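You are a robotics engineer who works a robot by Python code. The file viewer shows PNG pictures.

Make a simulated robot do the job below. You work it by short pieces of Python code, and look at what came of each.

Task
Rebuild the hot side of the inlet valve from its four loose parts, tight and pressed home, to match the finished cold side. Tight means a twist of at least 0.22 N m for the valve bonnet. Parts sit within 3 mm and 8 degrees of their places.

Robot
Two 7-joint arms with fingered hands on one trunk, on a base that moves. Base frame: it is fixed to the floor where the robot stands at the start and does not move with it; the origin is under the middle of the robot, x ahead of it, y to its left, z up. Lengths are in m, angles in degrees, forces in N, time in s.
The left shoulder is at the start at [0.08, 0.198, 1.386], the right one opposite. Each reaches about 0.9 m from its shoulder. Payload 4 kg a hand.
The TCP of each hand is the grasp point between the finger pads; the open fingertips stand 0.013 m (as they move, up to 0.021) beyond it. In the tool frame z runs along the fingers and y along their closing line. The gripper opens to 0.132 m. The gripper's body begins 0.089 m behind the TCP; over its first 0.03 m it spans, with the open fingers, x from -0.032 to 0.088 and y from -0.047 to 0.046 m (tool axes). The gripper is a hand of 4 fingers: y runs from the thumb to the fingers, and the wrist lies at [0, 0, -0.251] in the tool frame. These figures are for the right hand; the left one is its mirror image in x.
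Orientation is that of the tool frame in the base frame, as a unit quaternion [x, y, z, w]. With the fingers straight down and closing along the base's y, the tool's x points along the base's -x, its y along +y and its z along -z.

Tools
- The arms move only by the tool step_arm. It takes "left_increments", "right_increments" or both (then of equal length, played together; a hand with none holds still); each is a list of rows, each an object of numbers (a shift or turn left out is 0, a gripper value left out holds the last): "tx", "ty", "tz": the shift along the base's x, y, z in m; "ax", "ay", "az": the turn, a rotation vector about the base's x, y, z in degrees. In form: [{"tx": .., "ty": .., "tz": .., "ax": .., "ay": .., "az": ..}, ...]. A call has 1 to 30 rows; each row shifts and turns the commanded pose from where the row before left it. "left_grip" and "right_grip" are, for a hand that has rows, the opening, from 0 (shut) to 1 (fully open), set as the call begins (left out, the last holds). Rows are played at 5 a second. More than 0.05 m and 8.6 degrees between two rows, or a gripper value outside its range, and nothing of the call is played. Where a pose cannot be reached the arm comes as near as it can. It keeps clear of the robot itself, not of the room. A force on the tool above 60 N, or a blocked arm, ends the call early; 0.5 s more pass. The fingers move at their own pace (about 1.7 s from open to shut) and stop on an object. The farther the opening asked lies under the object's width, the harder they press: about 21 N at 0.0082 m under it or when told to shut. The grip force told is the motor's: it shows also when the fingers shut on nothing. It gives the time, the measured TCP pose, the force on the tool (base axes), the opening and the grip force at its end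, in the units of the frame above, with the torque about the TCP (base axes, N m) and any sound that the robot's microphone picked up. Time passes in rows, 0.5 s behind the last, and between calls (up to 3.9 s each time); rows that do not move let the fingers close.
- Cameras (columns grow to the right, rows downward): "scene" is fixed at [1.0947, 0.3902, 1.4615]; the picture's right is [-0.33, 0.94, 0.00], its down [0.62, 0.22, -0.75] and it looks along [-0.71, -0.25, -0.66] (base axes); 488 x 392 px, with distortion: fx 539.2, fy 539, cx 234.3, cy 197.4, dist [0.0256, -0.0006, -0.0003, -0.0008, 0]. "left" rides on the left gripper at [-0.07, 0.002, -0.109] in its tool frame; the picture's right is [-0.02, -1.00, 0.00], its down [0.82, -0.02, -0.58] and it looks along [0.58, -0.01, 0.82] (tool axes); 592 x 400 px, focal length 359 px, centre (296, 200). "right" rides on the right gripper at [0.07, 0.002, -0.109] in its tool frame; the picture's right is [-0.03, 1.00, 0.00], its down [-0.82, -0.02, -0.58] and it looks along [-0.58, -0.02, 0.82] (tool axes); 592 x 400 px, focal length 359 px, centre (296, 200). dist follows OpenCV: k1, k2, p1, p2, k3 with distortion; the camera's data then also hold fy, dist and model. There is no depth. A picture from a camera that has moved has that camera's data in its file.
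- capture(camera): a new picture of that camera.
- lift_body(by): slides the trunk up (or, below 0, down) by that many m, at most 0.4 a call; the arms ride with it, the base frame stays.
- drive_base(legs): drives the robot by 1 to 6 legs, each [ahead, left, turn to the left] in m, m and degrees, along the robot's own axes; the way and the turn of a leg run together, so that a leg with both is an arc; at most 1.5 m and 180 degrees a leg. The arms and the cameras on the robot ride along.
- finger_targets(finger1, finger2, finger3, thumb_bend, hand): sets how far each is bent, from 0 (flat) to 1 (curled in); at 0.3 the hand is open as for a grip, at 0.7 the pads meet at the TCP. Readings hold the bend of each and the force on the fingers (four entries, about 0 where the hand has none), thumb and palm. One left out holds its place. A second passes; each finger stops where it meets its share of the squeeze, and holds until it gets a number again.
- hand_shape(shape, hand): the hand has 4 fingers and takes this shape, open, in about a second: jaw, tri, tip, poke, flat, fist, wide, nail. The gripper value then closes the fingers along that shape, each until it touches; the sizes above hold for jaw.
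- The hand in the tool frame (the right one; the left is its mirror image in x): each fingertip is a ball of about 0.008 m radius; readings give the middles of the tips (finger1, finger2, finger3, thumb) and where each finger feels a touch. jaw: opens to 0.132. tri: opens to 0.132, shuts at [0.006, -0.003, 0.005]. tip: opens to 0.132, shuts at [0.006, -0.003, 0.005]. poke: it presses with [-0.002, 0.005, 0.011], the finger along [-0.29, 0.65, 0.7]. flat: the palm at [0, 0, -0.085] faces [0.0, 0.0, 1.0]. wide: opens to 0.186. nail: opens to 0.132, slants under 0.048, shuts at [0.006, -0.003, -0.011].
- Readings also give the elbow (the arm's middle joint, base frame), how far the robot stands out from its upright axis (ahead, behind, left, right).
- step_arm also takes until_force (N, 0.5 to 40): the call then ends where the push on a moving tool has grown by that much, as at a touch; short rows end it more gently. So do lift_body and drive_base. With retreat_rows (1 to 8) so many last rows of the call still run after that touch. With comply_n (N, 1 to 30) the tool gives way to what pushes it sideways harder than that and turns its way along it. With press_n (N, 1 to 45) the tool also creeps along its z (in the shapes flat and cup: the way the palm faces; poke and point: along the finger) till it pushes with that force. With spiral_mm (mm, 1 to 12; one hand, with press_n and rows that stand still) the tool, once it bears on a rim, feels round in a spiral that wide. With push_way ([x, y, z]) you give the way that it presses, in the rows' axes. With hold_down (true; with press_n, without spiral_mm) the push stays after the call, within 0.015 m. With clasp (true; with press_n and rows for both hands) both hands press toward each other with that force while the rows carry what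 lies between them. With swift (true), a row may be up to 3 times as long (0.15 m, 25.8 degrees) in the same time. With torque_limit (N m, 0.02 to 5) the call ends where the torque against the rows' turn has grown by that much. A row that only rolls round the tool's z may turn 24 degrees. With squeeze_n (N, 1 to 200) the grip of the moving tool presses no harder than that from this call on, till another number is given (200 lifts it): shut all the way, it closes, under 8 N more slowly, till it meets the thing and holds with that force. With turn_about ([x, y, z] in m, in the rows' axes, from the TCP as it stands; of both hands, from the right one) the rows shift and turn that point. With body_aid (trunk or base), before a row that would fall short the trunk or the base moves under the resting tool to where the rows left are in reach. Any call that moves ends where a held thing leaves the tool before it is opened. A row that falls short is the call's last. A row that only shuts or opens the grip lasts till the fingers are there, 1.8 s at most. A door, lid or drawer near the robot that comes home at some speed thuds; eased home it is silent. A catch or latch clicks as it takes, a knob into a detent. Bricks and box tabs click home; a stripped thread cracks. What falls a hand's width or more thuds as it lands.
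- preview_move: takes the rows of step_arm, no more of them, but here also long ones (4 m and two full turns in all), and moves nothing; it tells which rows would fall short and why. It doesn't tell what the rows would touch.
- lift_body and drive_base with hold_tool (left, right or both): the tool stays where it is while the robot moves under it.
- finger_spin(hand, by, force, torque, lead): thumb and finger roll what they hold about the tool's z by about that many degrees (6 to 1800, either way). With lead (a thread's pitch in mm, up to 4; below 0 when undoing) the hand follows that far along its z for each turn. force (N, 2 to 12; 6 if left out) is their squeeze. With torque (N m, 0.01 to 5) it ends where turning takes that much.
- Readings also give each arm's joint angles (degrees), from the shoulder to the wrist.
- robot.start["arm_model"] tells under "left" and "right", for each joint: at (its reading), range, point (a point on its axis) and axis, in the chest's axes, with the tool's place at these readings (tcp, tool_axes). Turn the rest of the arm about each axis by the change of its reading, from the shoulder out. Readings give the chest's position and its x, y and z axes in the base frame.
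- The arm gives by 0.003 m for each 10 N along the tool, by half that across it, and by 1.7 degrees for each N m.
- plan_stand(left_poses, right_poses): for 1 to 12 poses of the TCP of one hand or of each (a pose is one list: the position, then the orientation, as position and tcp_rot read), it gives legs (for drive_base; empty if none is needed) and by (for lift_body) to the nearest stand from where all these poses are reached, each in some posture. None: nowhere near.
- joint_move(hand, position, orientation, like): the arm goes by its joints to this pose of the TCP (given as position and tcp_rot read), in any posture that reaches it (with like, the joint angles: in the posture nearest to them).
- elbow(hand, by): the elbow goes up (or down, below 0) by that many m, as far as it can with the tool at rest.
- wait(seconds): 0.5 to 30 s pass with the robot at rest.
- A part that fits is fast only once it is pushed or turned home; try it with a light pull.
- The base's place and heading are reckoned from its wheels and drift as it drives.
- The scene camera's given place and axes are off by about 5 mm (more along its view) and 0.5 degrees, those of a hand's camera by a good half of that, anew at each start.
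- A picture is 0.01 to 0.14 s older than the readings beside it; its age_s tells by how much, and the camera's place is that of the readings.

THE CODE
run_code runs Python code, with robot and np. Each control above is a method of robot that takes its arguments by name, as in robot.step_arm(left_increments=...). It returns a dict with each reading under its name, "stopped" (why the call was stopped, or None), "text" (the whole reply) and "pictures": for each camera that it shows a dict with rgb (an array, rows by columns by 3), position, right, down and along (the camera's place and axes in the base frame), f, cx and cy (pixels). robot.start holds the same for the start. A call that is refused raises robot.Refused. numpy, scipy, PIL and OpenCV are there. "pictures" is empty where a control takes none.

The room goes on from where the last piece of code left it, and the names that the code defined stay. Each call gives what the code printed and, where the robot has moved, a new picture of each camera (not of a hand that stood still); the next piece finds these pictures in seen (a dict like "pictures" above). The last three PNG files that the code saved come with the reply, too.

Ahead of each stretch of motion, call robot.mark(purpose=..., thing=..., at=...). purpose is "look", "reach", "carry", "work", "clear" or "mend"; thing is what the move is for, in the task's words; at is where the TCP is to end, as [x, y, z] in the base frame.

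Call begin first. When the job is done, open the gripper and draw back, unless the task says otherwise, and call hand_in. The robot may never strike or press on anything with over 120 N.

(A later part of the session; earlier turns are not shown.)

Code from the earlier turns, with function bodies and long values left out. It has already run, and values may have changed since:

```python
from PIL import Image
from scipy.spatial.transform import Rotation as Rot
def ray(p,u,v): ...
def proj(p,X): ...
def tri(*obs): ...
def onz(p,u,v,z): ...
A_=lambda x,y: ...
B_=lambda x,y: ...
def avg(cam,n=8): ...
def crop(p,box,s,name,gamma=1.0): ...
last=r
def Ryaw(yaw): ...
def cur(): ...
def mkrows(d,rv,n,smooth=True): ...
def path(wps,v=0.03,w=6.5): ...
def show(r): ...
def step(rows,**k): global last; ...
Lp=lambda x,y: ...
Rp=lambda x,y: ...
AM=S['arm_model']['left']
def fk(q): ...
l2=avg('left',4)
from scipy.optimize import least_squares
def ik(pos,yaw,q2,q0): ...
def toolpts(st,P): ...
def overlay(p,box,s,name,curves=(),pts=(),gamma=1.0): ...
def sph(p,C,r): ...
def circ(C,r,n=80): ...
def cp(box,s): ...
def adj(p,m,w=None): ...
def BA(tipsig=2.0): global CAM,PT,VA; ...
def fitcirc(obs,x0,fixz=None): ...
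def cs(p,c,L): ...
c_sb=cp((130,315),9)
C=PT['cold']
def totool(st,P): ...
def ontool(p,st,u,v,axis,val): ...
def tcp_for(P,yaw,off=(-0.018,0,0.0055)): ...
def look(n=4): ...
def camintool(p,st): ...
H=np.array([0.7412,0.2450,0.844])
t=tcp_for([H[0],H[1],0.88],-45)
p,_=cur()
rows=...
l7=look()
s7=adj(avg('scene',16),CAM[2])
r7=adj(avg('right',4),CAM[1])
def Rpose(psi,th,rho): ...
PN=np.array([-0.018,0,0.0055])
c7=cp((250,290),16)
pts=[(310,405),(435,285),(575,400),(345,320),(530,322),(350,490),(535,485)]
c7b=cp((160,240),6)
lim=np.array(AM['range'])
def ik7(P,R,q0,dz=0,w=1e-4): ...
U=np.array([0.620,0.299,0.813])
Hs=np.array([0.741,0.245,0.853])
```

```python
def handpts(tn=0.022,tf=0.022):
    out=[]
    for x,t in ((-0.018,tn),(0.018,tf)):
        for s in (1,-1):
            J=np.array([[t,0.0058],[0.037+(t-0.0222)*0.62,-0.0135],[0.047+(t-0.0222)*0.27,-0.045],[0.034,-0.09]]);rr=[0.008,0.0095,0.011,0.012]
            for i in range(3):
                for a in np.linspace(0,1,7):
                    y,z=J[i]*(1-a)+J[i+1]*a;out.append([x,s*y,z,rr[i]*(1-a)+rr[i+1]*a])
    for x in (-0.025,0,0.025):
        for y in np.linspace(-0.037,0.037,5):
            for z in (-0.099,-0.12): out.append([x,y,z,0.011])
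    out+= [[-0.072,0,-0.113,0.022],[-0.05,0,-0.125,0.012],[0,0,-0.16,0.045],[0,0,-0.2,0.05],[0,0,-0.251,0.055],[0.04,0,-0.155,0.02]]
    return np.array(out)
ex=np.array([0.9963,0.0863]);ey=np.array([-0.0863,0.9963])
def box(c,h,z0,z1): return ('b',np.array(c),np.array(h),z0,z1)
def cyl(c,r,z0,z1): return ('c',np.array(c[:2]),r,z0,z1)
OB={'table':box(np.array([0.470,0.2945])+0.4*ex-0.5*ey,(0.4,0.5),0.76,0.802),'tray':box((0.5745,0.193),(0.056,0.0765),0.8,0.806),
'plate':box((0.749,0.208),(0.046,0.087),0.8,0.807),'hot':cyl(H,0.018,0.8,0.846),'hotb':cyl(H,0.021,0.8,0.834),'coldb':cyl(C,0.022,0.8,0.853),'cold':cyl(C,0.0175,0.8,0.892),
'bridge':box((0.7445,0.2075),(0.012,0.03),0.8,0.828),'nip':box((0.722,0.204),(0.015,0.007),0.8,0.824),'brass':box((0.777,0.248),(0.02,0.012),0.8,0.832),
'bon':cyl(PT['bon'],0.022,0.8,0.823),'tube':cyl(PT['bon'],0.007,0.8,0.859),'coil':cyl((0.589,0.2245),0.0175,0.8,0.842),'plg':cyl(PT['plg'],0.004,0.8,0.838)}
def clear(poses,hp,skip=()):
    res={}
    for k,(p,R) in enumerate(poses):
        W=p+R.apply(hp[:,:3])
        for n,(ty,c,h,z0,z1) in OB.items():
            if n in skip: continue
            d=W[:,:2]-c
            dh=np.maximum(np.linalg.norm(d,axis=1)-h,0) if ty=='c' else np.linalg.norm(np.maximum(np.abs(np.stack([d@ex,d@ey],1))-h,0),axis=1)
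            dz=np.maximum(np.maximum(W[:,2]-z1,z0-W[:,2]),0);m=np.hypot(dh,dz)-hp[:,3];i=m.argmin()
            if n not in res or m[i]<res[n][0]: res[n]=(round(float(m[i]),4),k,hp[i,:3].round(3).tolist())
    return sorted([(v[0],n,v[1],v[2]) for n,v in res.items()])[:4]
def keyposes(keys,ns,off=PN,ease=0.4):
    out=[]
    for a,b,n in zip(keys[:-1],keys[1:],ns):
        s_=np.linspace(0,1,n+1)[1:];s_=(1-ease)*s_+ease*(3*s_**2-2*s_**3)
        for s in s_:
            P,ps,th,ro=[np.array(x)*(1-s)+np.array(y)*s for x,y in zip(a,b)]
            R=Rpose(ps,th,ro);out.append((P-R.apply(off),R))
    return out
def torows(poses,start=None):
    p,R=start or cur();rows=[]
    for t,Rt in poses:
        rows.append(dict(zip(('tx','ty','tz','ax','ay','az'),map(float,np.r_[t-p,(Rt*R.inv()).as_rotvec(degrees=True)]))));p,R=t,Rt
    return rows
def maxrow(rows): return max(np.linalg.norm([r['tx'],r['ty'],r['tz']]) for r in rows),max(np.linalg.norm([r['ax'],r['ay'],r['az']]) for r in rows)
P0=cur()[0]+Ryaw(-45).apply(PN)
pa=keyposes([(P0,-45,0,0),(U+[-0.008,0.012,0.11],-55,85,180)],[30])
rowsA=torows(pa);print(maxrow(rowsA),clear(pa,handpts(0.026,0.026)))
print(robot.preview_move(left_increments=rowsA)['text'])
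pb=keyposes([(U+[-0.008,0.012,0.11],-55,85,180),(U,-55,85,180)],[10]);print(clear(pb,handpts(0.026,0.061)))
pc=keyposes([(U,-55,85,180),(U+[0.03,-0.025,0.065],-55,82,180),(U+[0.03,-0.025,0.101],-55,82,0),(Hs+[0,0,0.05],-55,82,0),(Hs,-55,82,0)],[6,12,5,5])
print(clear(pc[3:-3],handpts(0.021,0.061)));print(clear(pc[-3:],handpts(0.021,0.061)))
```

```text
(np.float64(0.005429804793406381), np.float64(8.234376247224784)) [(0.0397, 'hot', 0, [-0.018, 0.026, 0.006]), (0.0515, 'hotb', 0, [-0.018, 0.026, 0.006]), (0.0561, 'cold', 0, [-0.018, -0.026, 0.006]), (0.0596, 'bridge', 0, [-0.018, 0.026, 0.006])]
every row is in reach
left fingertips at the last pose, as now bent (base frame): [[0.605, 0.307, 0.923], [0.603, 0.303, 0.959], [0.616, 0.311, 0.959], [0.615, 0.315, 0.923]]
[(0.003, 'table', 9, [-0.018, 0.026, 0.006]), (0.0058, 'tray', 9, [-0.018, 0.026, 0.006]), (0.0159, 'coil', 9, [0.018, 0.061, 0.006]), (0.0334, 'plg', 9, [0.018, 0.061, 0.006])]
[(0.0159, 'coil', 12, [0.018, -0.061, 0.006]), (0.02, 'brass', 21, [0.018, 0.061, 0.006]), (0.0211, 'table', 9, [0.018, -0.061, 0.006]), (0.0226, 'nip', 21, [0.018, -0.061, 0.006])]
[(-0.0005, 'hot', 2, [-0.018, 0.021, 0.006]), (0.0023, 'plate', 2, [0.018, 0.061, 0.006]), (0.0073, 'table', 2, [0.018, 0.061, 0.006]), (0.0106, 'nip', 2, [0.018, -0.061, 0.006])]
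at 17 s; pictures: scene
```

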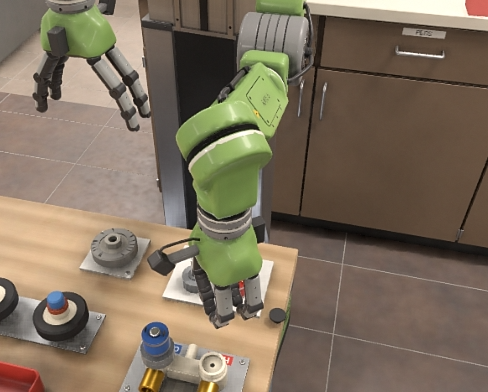

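```python
def show(r):
    R=Rot.from_quat(r['left_tcp_rot']);M=R.as_matrix()
    print('t',r['t'],'stopped',r['stopped']);print(' pos',r['left_position'],'pinch',toolpts(r,PN),'x',M[:,0].round(3),'z',M[:,2].round(3),'F',r['left_ft_force'],'T',r['left_ft_torque'])
    print(' w',r['left_gripper_width'],'grip',r['left_finger_force'],'ff',r['left_finger forces'],'bend',r['left_bend']);print(' tips',r['left_fingertips']);print(' q',r['left_joint angles'],'chest z',r['chest position'][2])
    known=('t:','left_position','left_tcp','left_ft_force:','left_ft_torque:','left_gripper','left_finger_force','left_shape','left_bend','left_finger forces','left_fingertips','left_joint','left_elbow','right_','trunk','robot x','stands','chest','stops so','stopped in')
    for l in r['text'].split('\n'):
        if not l.startswith(known): print(' >',l)
robot.mark(purpose="mend",thing="diaphragm",at=[0.617,0.303,0.831])
step(rowsA,left_grip=0.27,squeeze_n=2.5);
```

```text
t 23.8 stopped None
 pos [0.6088, 0.3144, 0.9421] pinch [0.6111 0.3112 0.9237] x [ 0.05  -0.069  0.996] z [ 0.573 -0.815 -0.085] F [-0.3, 0.2, -0.5] T [0.0, 0.03, 0.05]
 w 0.0346 grip 0.1 ff [0.1, 0.0, 0.0, 0.0, 0.0, 0.0] bend [0.59, 0.59, 0.59, 0.59]
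 tips [[-0.0178, 0.0256, 0.0053], [0.0171, 0.0252, 0.0049], [0.0186, -0.0241, 0.0055], [-0.0174, -0.0262, 0.0059]]
 q [60.2, -0.4, 15.2, 64.0, 141.3, -150.1, -132.7] chest z 1.3797
 > left joints allow a turn about the tool's z of: [40.0, -330.0]
at 24 s; pictures: scene, left
```

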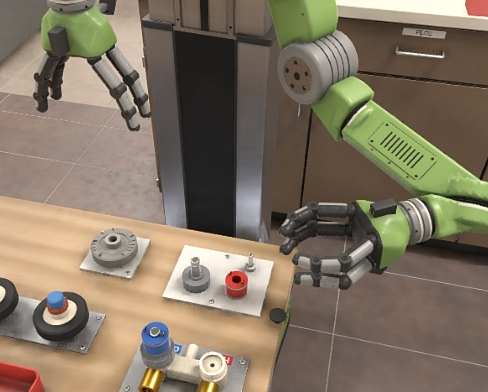

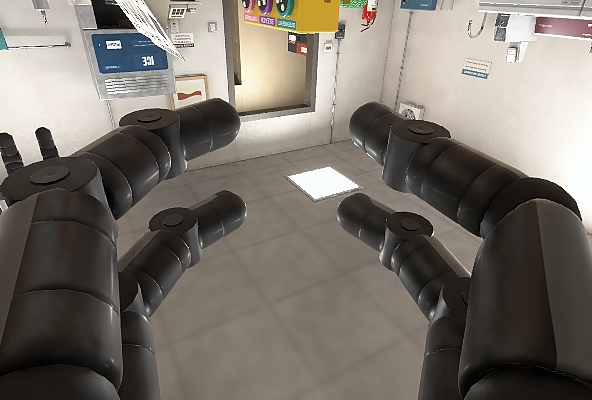

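```python
last=robot.finger_targets(finger2=0.38,finger3=0.38,hand='left');show(last)
last=robot.lift_body(by=-0.085);show(last)
l8=look();st8=last;s8=adj(avg('scene',12),CAM[2])
def dmodel(p,c,up=1):
    # c = middle of the disc
    return cs(p,c,[(c[2]-0.0015*up,0.0125),(c[2]+0.0015*up,0.0125),(c[2]+0.0109*up,0.0068)])
overlay(l8,(200,0,400,170),5,'a.png',dmodel(l8,U,-1),gamma=0.7)
tp=toolpts(last,np.array(last['left_fingertips']))
overlay(s8,(235,255,335,345),10,'b.png',dmodel(s8,U,-1)+[sph(s8,c,0.008) for c in tp],gamma=0.7)
```

```text
t 25.1 stopped None
 pos [0.6088, 0.3145, 0.9421] pinch [0.6111 0.3113 0.9237] x [ 0.05  -0.069  0.996] z [ 0.573 -0.815 -0.085] F [-0.2, 0.7, 0.3] T [-0.02, 0.0, 0.0]
 w 0.037 grip 0.0 ff [0.0, 0.0, 0.0, 0.0, 0.0, 0.1] bend [0.59, 0.54, 0.54, 0.59]
 tips [[-0.0178, 0.0256, 0.0053], [0.018, 0.0343, 0.0059], [0.0176, -0.0339, 0.0064], [-0.0174, -0.0262, 0.0059]]
 q [60.2, -0.3, 15.2, 63.9, 141.3, -150.1, -132.6] chest z 1.3797
 > left_mean force: [0.05, 0.02, -0.18]
t 26.7 stopped None
 pos [0.6068, 0.3152, 0.8573] pinch [0.609  0.312  0.8389] x [ 0.051 -0.073  0.996] z [ 0.573 -0.815 -0.089] F [0.3, -0.2, -0.5] T [-0.01, 0.01, 0.04]
 w 0.037 grip 0.1 ff [0.0, 0.0, 0.1, 0.1, 0.0, 0.0] bend [0.59, 0.46, 0.46, 0.59]
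 tips [[-0.0178, 0.0256, 0.0053], [0.0175, 0.047, 0.0063], [0.0183, -0.0474, 0.0059], [-0.0174, -0.0262, 0.0059]]
 q [60.2, 1.5, 11.0, 66.6, 141.7, -150.4, -132.0] chest z 1.2967
at 27 s; pictures: scene, right, left, a.png, b.png
```

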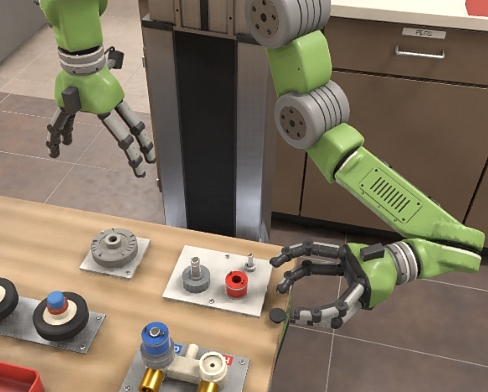

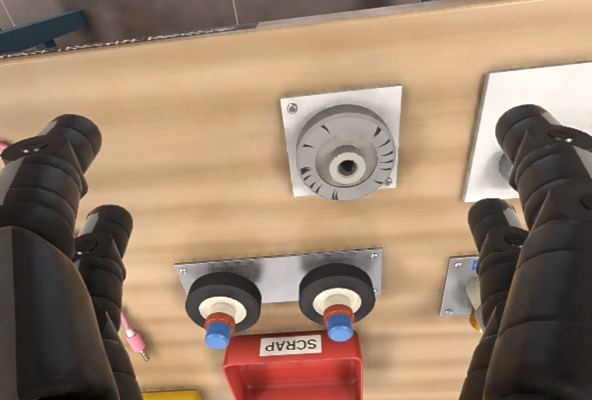

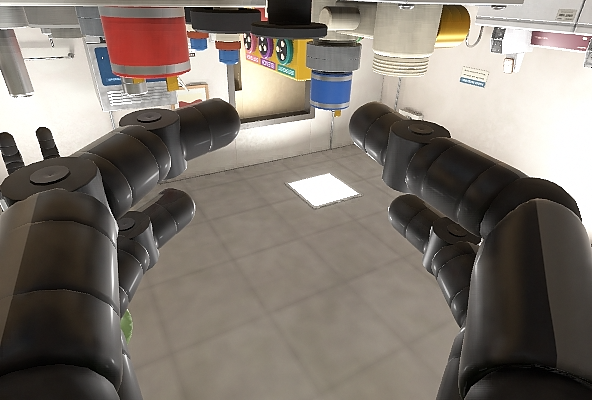

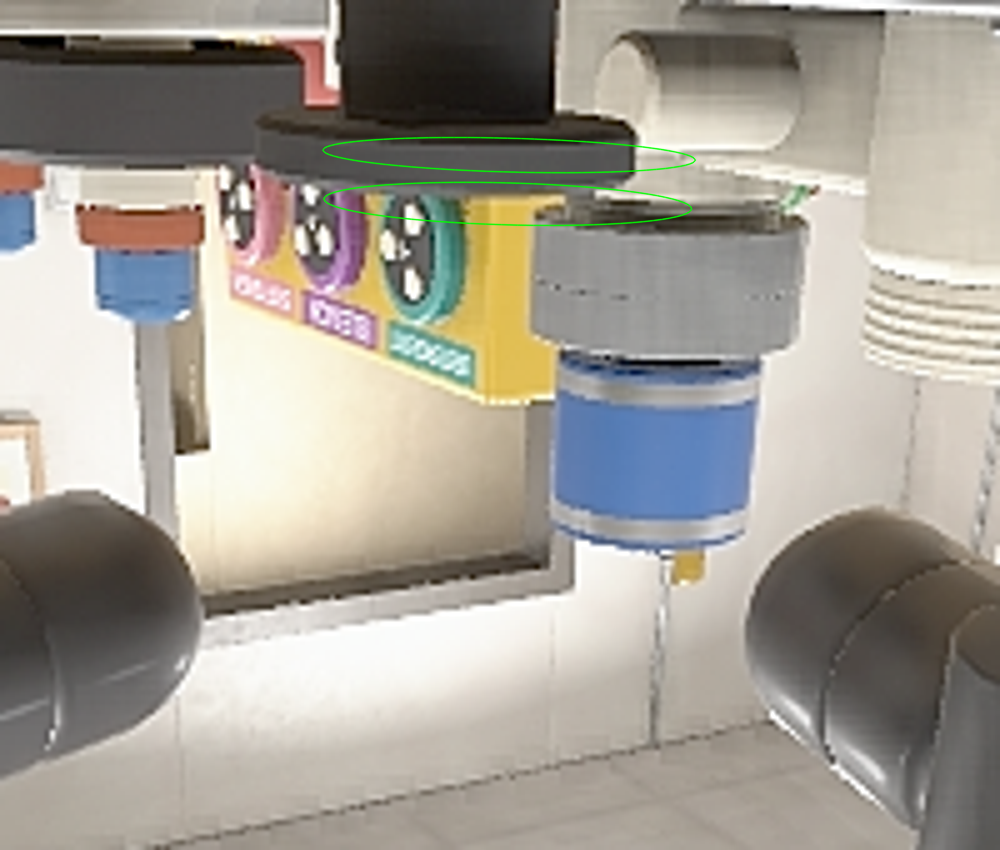

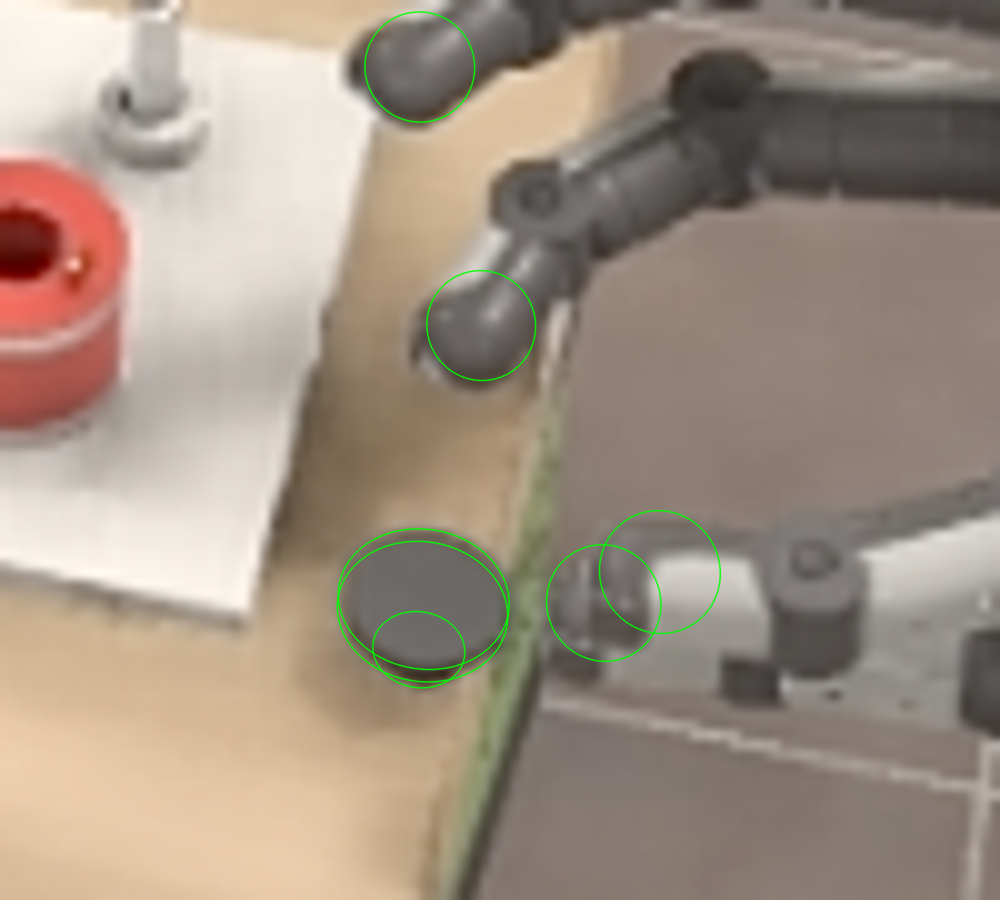

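```python
CR=np.array([[-0.025,-0.9997,0.0005],[0.8166,-0.0205,-0.577],[0.577,-0.014,0.8168]]).T  # camera axes in the tool
def campt(u,v,d): return np.array([(u-296)/359.2*d,(v-200)/359.2*d,d])
PINCH_C=campt(293.5,124.3,0.120)
def tcam(st):
    # camera in the base frame, tied to the TCP reading through the seen fingertips
    R=Rot.from_quat(st['left_tcp_rot']).as_matrix();M=R@CR
    return dict(position=toolpts(st,PN)-M@PINCH_C,right=M[:,0],down=M[:,1],along=M[:,2],f=359.2,cx=296.,cy=200.)
def lookt(n=4):
    p=avg('left',n);q=tcam(last);q['rgb']=p['rgb'];q['raw']=p;return q
dl=cur()[1].apply(CR@(campt(289,30,0.1186)-PINCH_C));print(dl)
d=dl+[0,0,0.003]
step(mkrows(d,np.zeros(3),7),until_force=3)
l9=lookt();st9=last;s9=adj(avg('scene',12),CAM[2])
Pc=toolpts(last,PN)
overlay(l9,(215,50,375,170),7,'a.png',dmodel(l9,Pc-[0,0,0.003],-1),pts=[(293.5,124.3)],gamma=0.6)
tp=toolpts(last,np.array(last['left_fingertips']))
overlay(s9,(245,280,315,345),14,'b.png',[sph(s9,c,0.008) for c in tp],gamma=0.7)
```

```text
[ 0.0065 -0.0129 -0.0273]
t 28.4 stopped None
 pos [0.6152, 0.3011, 0.8325] pinch [0.6174 0.2979 0.8141] x [ 0.053 -0.07   0.996] z [ 0.57  -0.817 -0.088] F [-0.1, 0.3, -0.2] T [0.0, 0.02, -0.03]
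 w 0.0372 grip 0.1 ff [0.0, 0.1, 0.0, 0.0, 0.0, 0.1] bend [0.59, 0.39, 0.39, 0.59]
 tips [[-0.0178, 0.0256, 0.0053], [0.0188, 0.0593, 0.0043], [0.0186, -0.0585, 0.0053], [-0.0174, -0.0262, 0.0059]]
 q [58.2, 3.3, 7.5, 63.8, 135.3, -144.0, -141.5] chest z 1.2967
 > left joints allow a turn about the tool's z of: [30.0, -340.0]
at 28 s; pictures: scene, left, a.png, b.png
```

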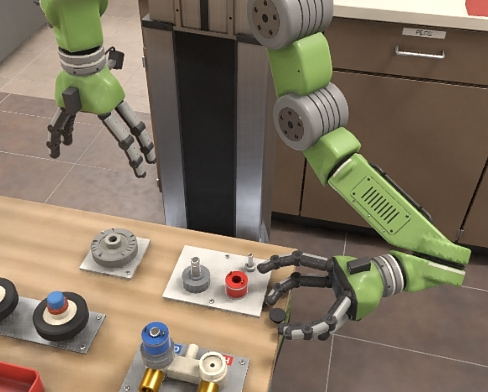

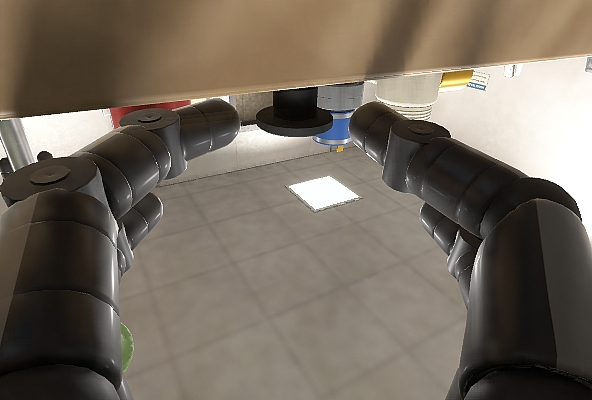

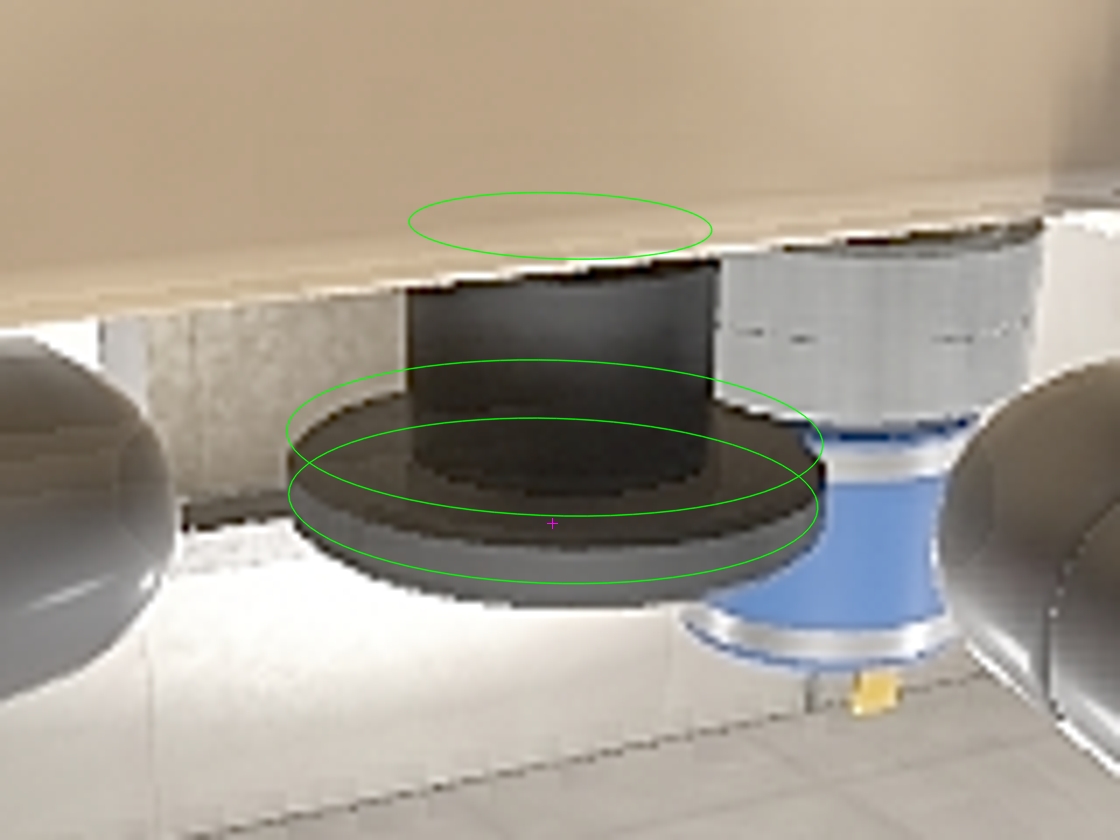

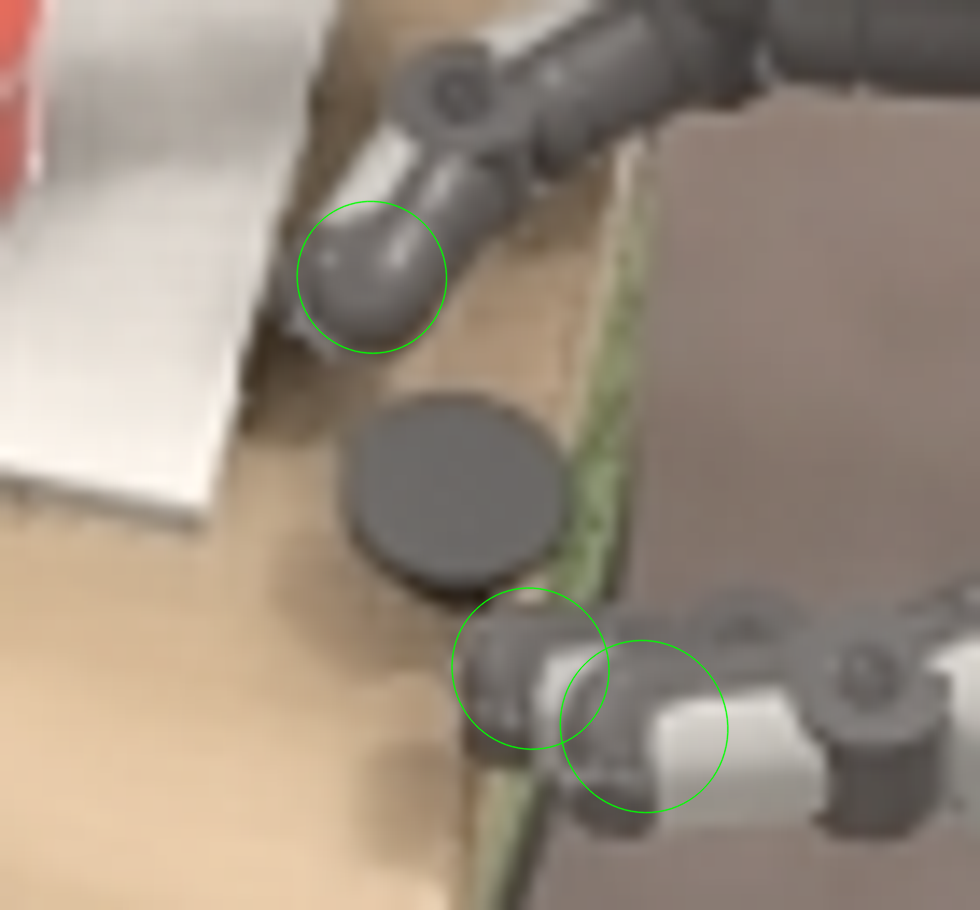

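```python
step([dict(tx=-0.0005,ty=0.0007,tz=-0.0014)])
l10=lookt();st10=last;s10=adj(avg('scene',12),CAM[2])
Pc=toolpts(last,PN)
overlay(l10,(215,70,375,170),7,'a.png',dmodel(l10,Pc,-1)+[sph(l10,toolpts(last,PN+[0,s*0.0253,0]),0.0078) for s in (1,-1)],pts=[(293.5,124.3)],gamma=0.6)
overlay(s10,(255,290,300,340),20,'b.png',gamma=0.7)
```

```text
t 28.9 stopped None
 pos [0.614, 0.3018, 0.8312] pinch [0.6162 0.2986 0.8128] x [ 0.051 -0.071  0.996] z [ 0.57  -0.817 -0.087] F [-0.7, 0.0, -0.2] T [0.04, 0.05, -0.02]
 w 0.0372 grip 0.1 ff [0.0, 0.0, 0.0, 0.0, 0.0, 0.1] bend [0.59, 0.38, 0.38, 0.59]
 tips [[-0.0178, 0.0256, 0.0053], [0.0176, 0.0605, 0.0048], [0.0177, -0.0599, 0.0049], [-0.0174, -0.0262, 0.0059]]
 q [58.4, 3.7, 7.2, 63.3, 135.2, -144.2, -141.9] chest z 1.2967
 > left joints allow a turn about the tool's z of: [30.0, -340.0]
at 29 s; pictures: scene, a.png, b.png
```

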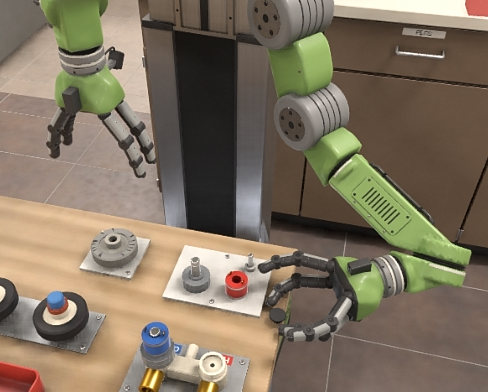

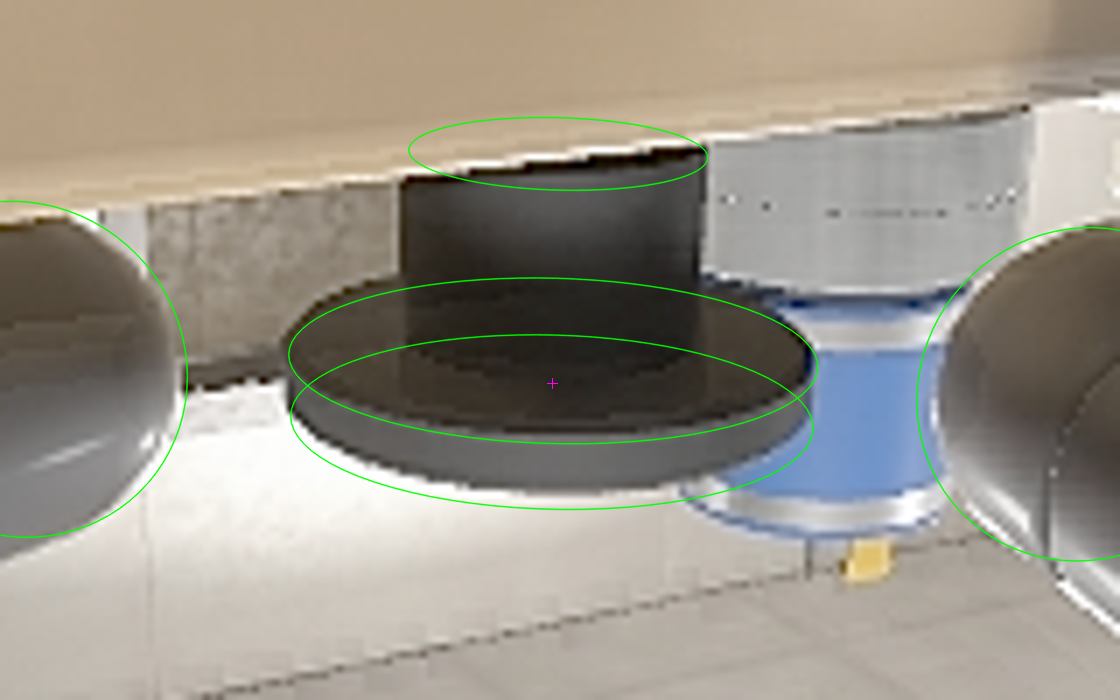

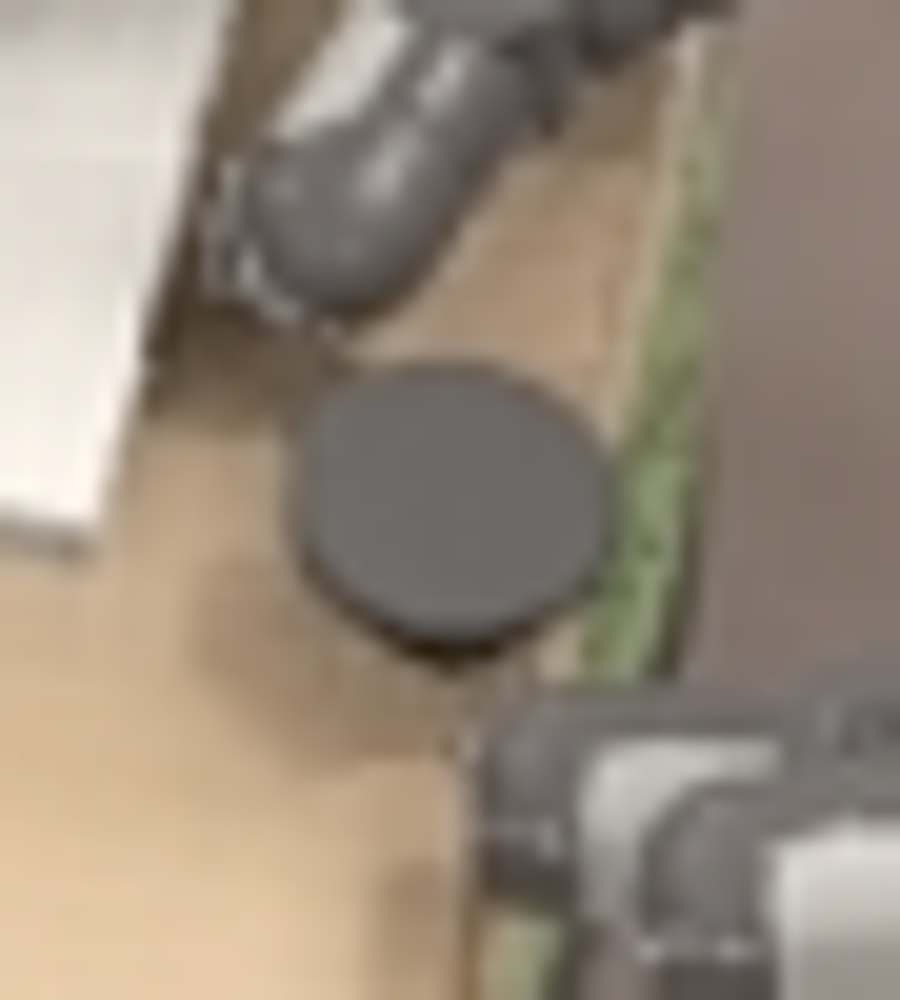

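```python
last=robot.finger_targets(finger1=0.65,thumb_bend=0.65,hand='left');show(last)
g1=lookt()
last=robot.wait(seconds=1.0);show(last)
g2=lookt();sg=avg('scene',12)
def pair(ps,box,s,name,gamma=0.6):
    ims=[]
    for p in ps:
        a=(255*(p['rgb']/255.)**gamma).astype(np.uint8);im=Image.fromarray(a).crop(box);im=np.array(im.resize((im.width*s,im.height*s),Image.BICUBIC))
        for gx in range(0,im.shape[1],50): im[::4,gx]=(0,255,0)
        for gy in range(0,im.shape[0],50): im[gy,::4]=(0,255,0)
        ims.append(im)
    Image.fromarray(np.concatenate(ims,0)).save(name)
pair([l10,g1,g2],(225,90,365,155),6,'a.png')
overlay(sg,(255,290,300,340),20,'b.png',gamma=0.7)
```

```text
t 30.2 stopped None
 pos [0.614, 0.3017, 0.8311] pinch [0.6162 0.2985 0.8127] x [ 0.051 -0.07   0.996] z [ 0.571 -0.817 -0.087] F [-0.2, -0.2, 0.5] T [0.0, 0.02, -0.04]
 w 0.032 grip 0.1 ff [0.1, 0.0, 0.1, 0.0, 0.0, 0.1] bend [0.61, 0.38, 0.38, 0.61]
 tips [[-0.0181, 0.024, 0.0058], [0.0176, 0.0605, 0.0048], [0.0177, -0.0599, 0.0049], [-0.0179, -0.0237, 0.005]]
 q [58.4, 3.7, 7.2, 63.3, 135.2, -144.1, -141.9] chest z 1.2967
 > left_mean force: [-0.06, -0.04, 0.13]
t 31.2 stopped None
 pos [0.614, 0.3017, 0.8311] pinch [0.6162 0.2985 0.8127] x [ 0.052 -0.072  0.996] z [ 0.572 -0.815 -0.088] F [-0.5, -0.3, -0.3] T [0.0, -0.02, -0.01]
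 w 0.0273 grip 0.0 ff [0.0, 0.0, 0.0, 0.0, 0.1, 0.0] bend [0.62, 0.38, 0.38, 0.62]
 tips [[-0.0181, 0.021, 0.0048], [0.0176, 0.0605, 0.0048], [0.0177, -0.0599, 0.0049], [-0.0182, -0.021, 0.0046]]
 q [58.4, 3.7, 7.2, 63.3, 135.2, -144.1, -141.9] chest z 1.2967
 > left_mean force: [-0.32, 0.0, 0.14]
at 31 s; pictures: scene, left, a.png, b.png
```

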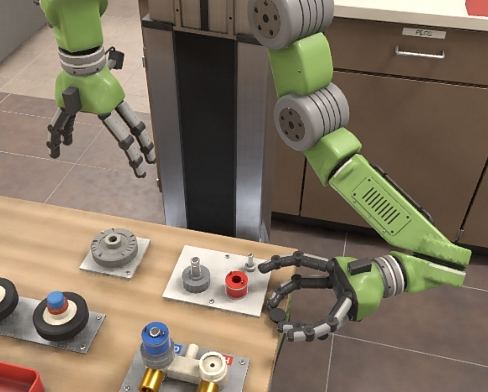

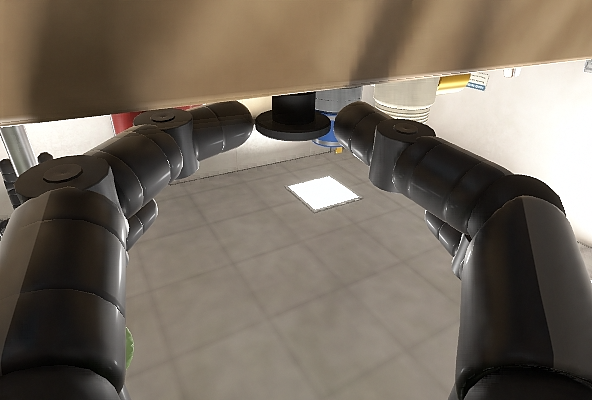

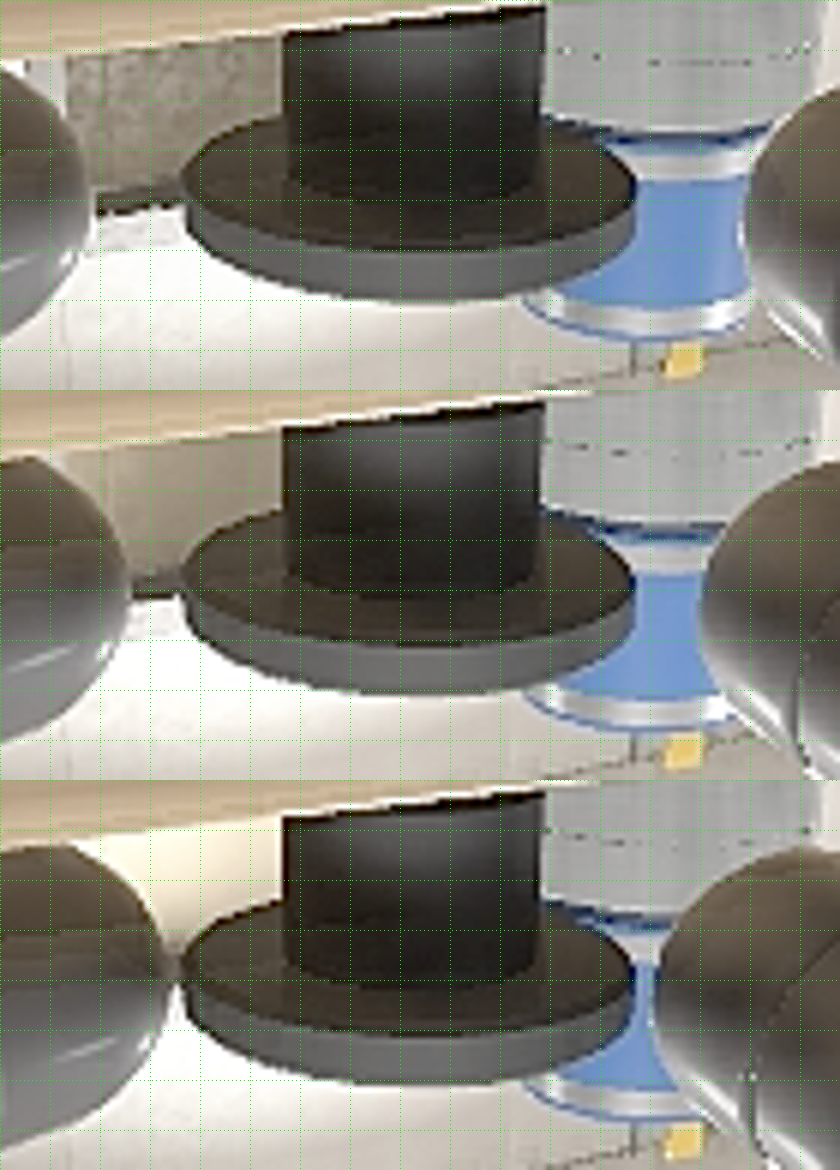

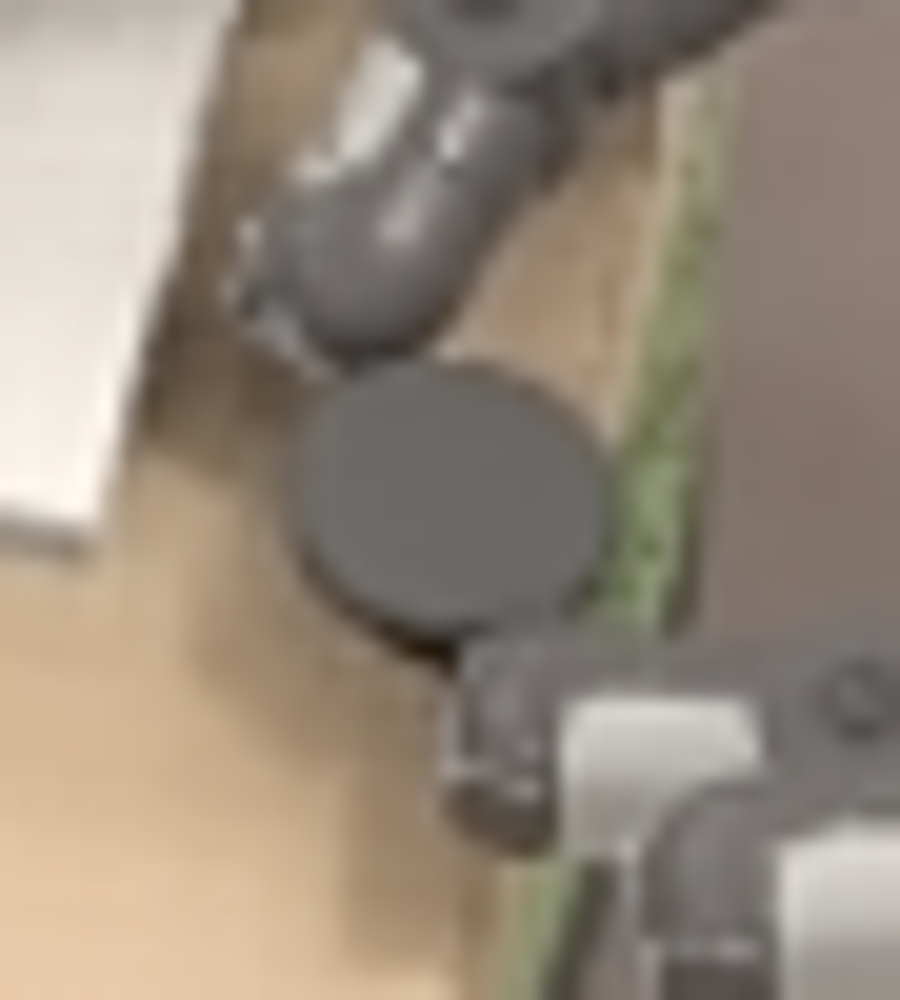

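```python
last=robot.wait(seconds=1.2);show(last)
g3=lookt();sg=avg('scene',12)
pair([g2,g3],(225,90,365,165),6,'a.png')
overlay(sg,(255,290,300,340),20,'b.png',gamma=0.7)
```

```text
t 32.4 stopped None
 pos [0.614, 0.3017, 0.8311] pinch [0.6162 0.2985 0.8127] x [ 0.051 -0.071  0.996] z [ 0.572 -0.816 -0.087] F [0.6, 0.0, 0.3] T [0.02, 0.01, 0.0]
 w 0.0237 grip 0.8 ff [1.0, 0.0, 0.1, 0.1, 0.8, 0.1] bend [0.62, 0.38, 0.38, 0.65]
 tips [[-0.0181, 0.021, 0.0048], [0.0176, 0.0605, 0.0048], [0.0177, -0.0599, 0.0049], [-0.0178, -0.0168, 0.0055]]
 q [58.4, 3.7, 7.2, 63.3, 135.2, -144.1, -141.9] chest z 1.2967
 > left_mean force: [-0.02, 0.13, -0.1]
 > left_touch: [[-0.0186, 0.0151, 0.0048], -, -, [-0.0186, -0.0098, 0.0065]]
at 32 s; pictures: scene, left, a.png, b.png
```

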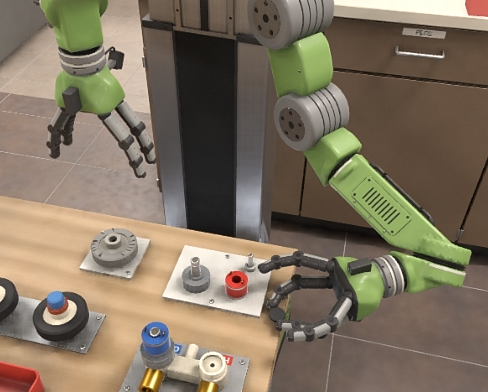

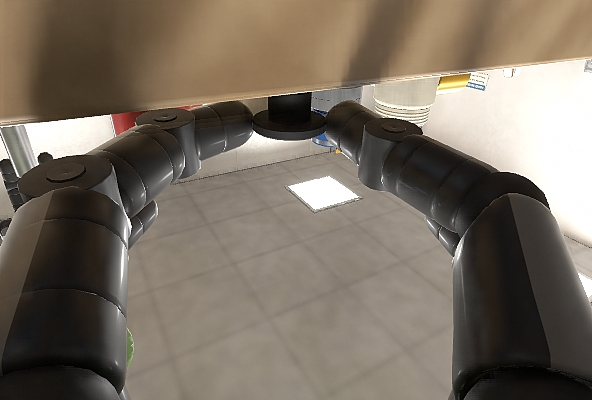

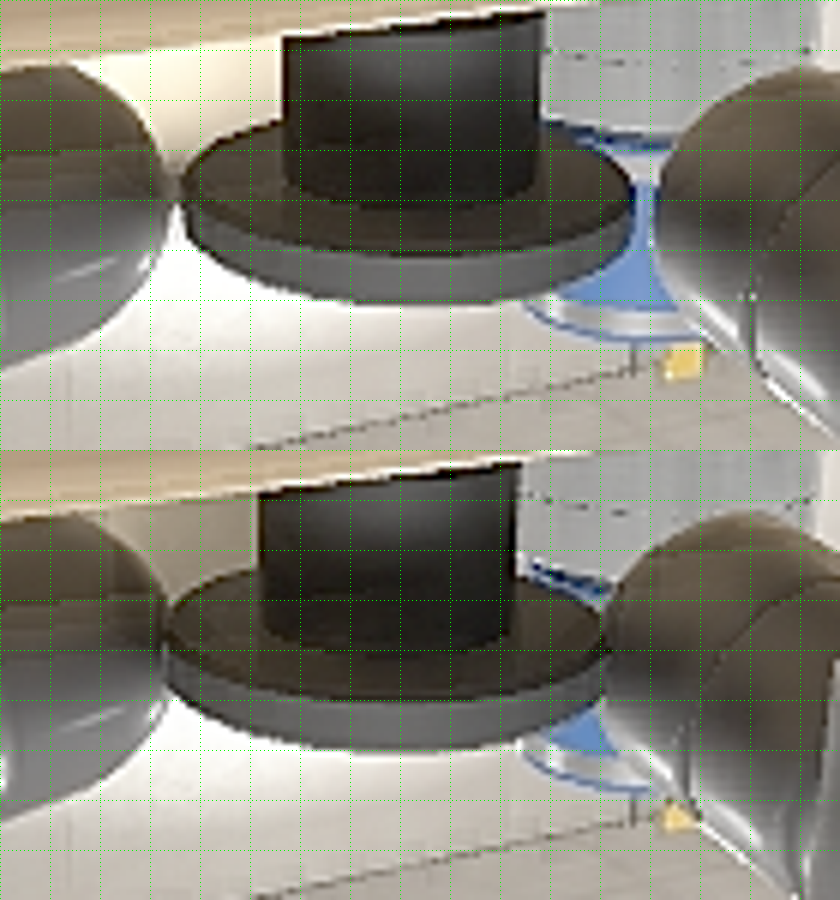

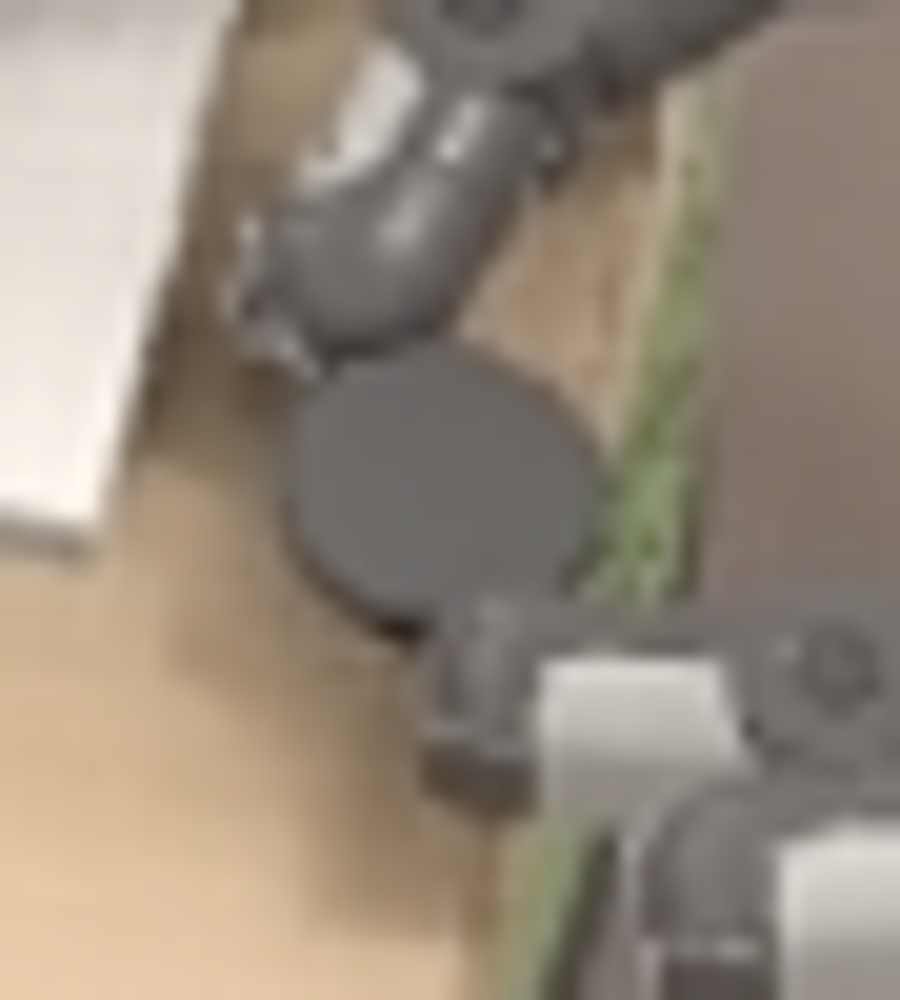

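```python
step([dict(tz=0.003),dict(tz=0.005,ty=-0.002,tx=0.002),dict(tz=0.004,ty=-0.005,tx=0.006),dict(tz=0.002,ty=-0.008,tx=0.009),dict(tz=0.001,ty=-0.007,tx=0.008),dict(ty=-0.003,tx=0.004)])
g4=lookt()
last=robot.wait(seconds=1.5);show(last)
g5=lookt()
pair([g3,g4,g5],(225,85,365,145),6,'a.png')
```

```text
t 34.0 stopped None
 pos [0.6433, 0.2776, 0.8459] pinch [0.6455 0.2744 0.8275] x [ 0.051 -0.071  0.996] z [ 0.572 -0.816 -0.087] F [-0.5, -0.2, -0.5] T [-0.03, -0.02, -0.05]
 w 0.0234 grip 1.8 ff [1.1, 0.0, 0.0, 0.0, 1.1, 0.0] bend [0.61, 0.38, 0.38, 0.65]
 tips [[-0.0182, 0.0214, 0.0055], [0.0176, 0.0605, 0.0048], [0.0177, -0.0599, 0.0049], [-0.0177, -0.016, 0.0051]]
 q [52.3, 1.3, 8.3, 67.9, 130.8, -134.2, -144.7] chest z 1.2967
 > left_touch: [[-0.0179, 0.0144, 0.0052], -, -, [-0.0179, -0.0105, 0.006]]
 > left joints allow a turn about the tool's z of: [30.0, -340.0]
t 35.5 stopped None
 pos [0.6434, 0.2772, 0.8459] pinch [0.6456 0.274  0.8275] x [ 0.051 -0.071  0.996] z [ 0.572 -0.816 -0.087] F [0.0, 0.2, -0.7] T [-0.01, -0.01, -0.02]
 w 0.0234 grip 1.2 ff [1.1, 0.1, 0.1, 0.1, 1.1, 0.1] bend [0.61, 0.38, 0.38, 0.65]
 tips [[-0.0182, 0.0214, 0.0055], [0.0176, 0.0605, 0.0048], [0.0177, -0.0599, 0.0049], [-0.0177, -0.016, 0.0051]]
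 q [52.2, 1.2, 8.4, 68.0, 130.7, -134.0, -144.7] chest z 1.2967
 > left_mean force: [-0.09, 0.02, 0.01]
 > left_touch: [[-0.0182, 0.0151, 0.0051], -, -, [-0.0178, -0.0106, 0.006]]
at 36 s; pictures: scene, left, a.png
```

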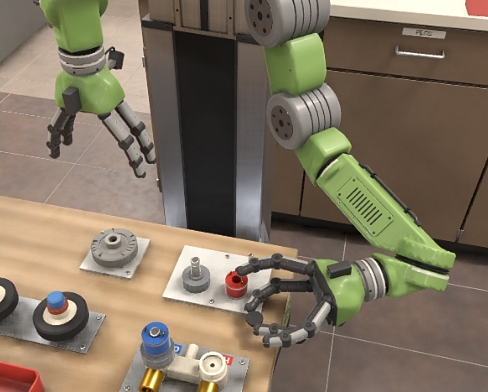

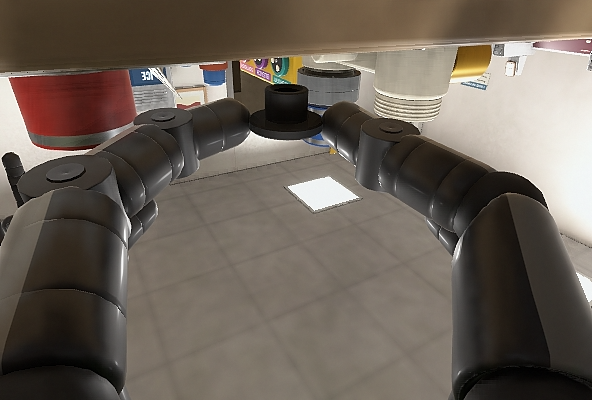

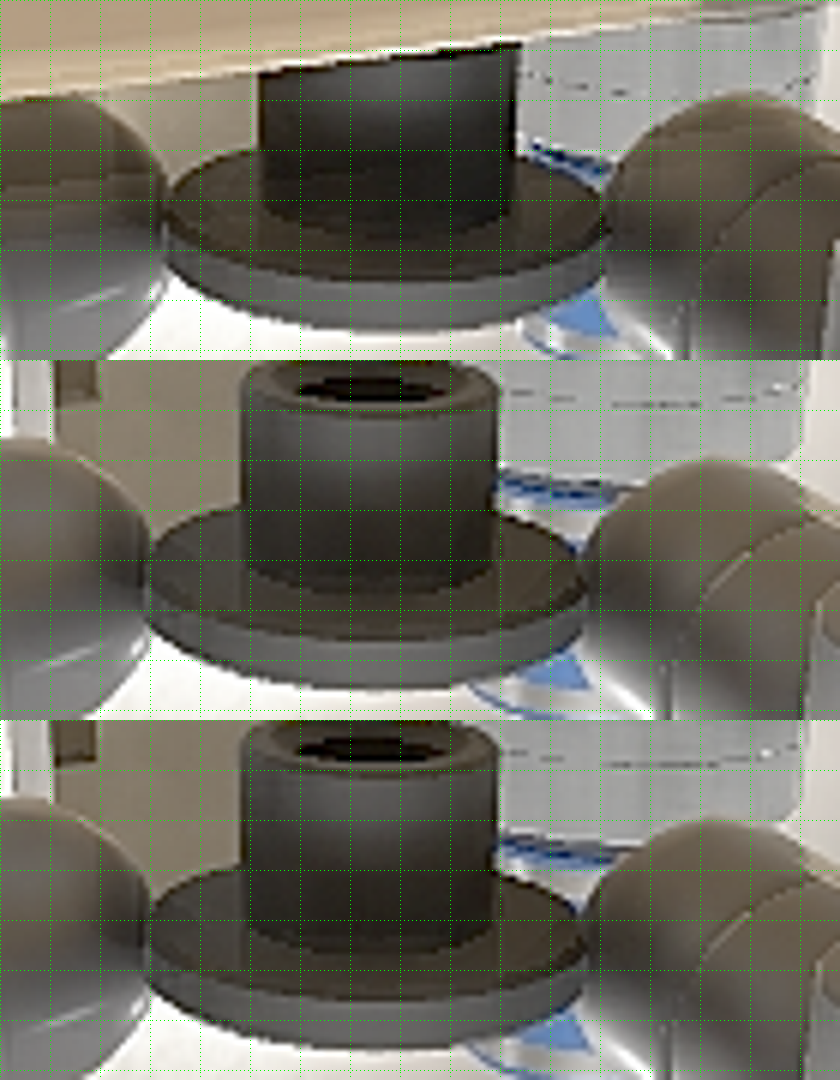

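```python
robot.mark(purpose="mend",thing="diaphragm",at=[0.655,0.272,0.898])
p,R=cur();Pc=toolpts(last,PN)
up=keyposes([(Pc,-55,85,180),(Pc+[0.008,-0.002,0.055],-55,85,180)],[5])
p1,R1=up[-1]
angs=np.diff(180*(lambda s:0.5*s+0.5*(3*s**2-2*s**3))(np.linspace(0,1,16)))
zt=R1.apply([0,0,1]);rows=torows(up);poses=list(up);acc=0
for a in angs:
    acc+=a;rows.append(dict(ax=float(-a*zt[0]),ay=float(-a*zt[1]),az=float(-a*zt[2])));poses.append((p1,Rot.from_rotvec(-acc*zt,degrees=True)*R1))
print(clear(poses,handpts(0.021,0.061)));print(robot.preview_move(left_increments=rows)['text'])
step(rows)
g6=lookt();sg=avg('scene',8)
pair([g5,g6],(225,75,365,175),6,'a.png')
```

```text
[(0.0144, 'coil', 16, [0.018, -0.061, 0.006]), (0.0224, 'tray', 0, [-0.018, 0.024, 0.003]), (0.0264, 'table', 0, [-0.018, 0.021, 0.006]), (0.0342, 'plate', 11, [0.018, -0.061, 0.006])]
every row is in reach
left fingertips at the last pose, as now bent (base frame): [[0.673, 0.282, 0.919], [0.703, 0.308, 0.883], [0.604, 0.238, 0.883], [0.642, 0.261, 0.919]]
t 40.0 stopped None
 pos [0.6511, 0.275, 0.9007] pinch [0.6551 0.2693 0.9182] x [-0.048  0.066 -0.997] z [ 0.572 -0.816 -0.082] F [-0.6, -0.4, -0.2] T [0.05, -0.02, 0.02]
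 w 0.0234 grip 1.1 ff [1.1, 0.0, 0.0, 0.1, 1.2, 0.0] bend [0.61, 0.38, 0.38, 0.65]
 tips [[-0.0182, 0.0214, 0.0055], [0.0176, 0.0605, 0.0048], [0.0177, -0.0599, 0.0049], [-0.0177, -0.016, 0.0051]]
 q [51.0, -12.9, 36.0, 60.2, 132.6, -133.5, 41.2] chest z 1.2967
 > left_touch: [[-0.0184, 0.0155, 0.0048], -, -, [-0.0183, -0.0103, 0.0057]]
 > left joints allow a turn about the tool's z of: [220.0, -140.0]
at 40 s; pictures: scene, left, a.png
```

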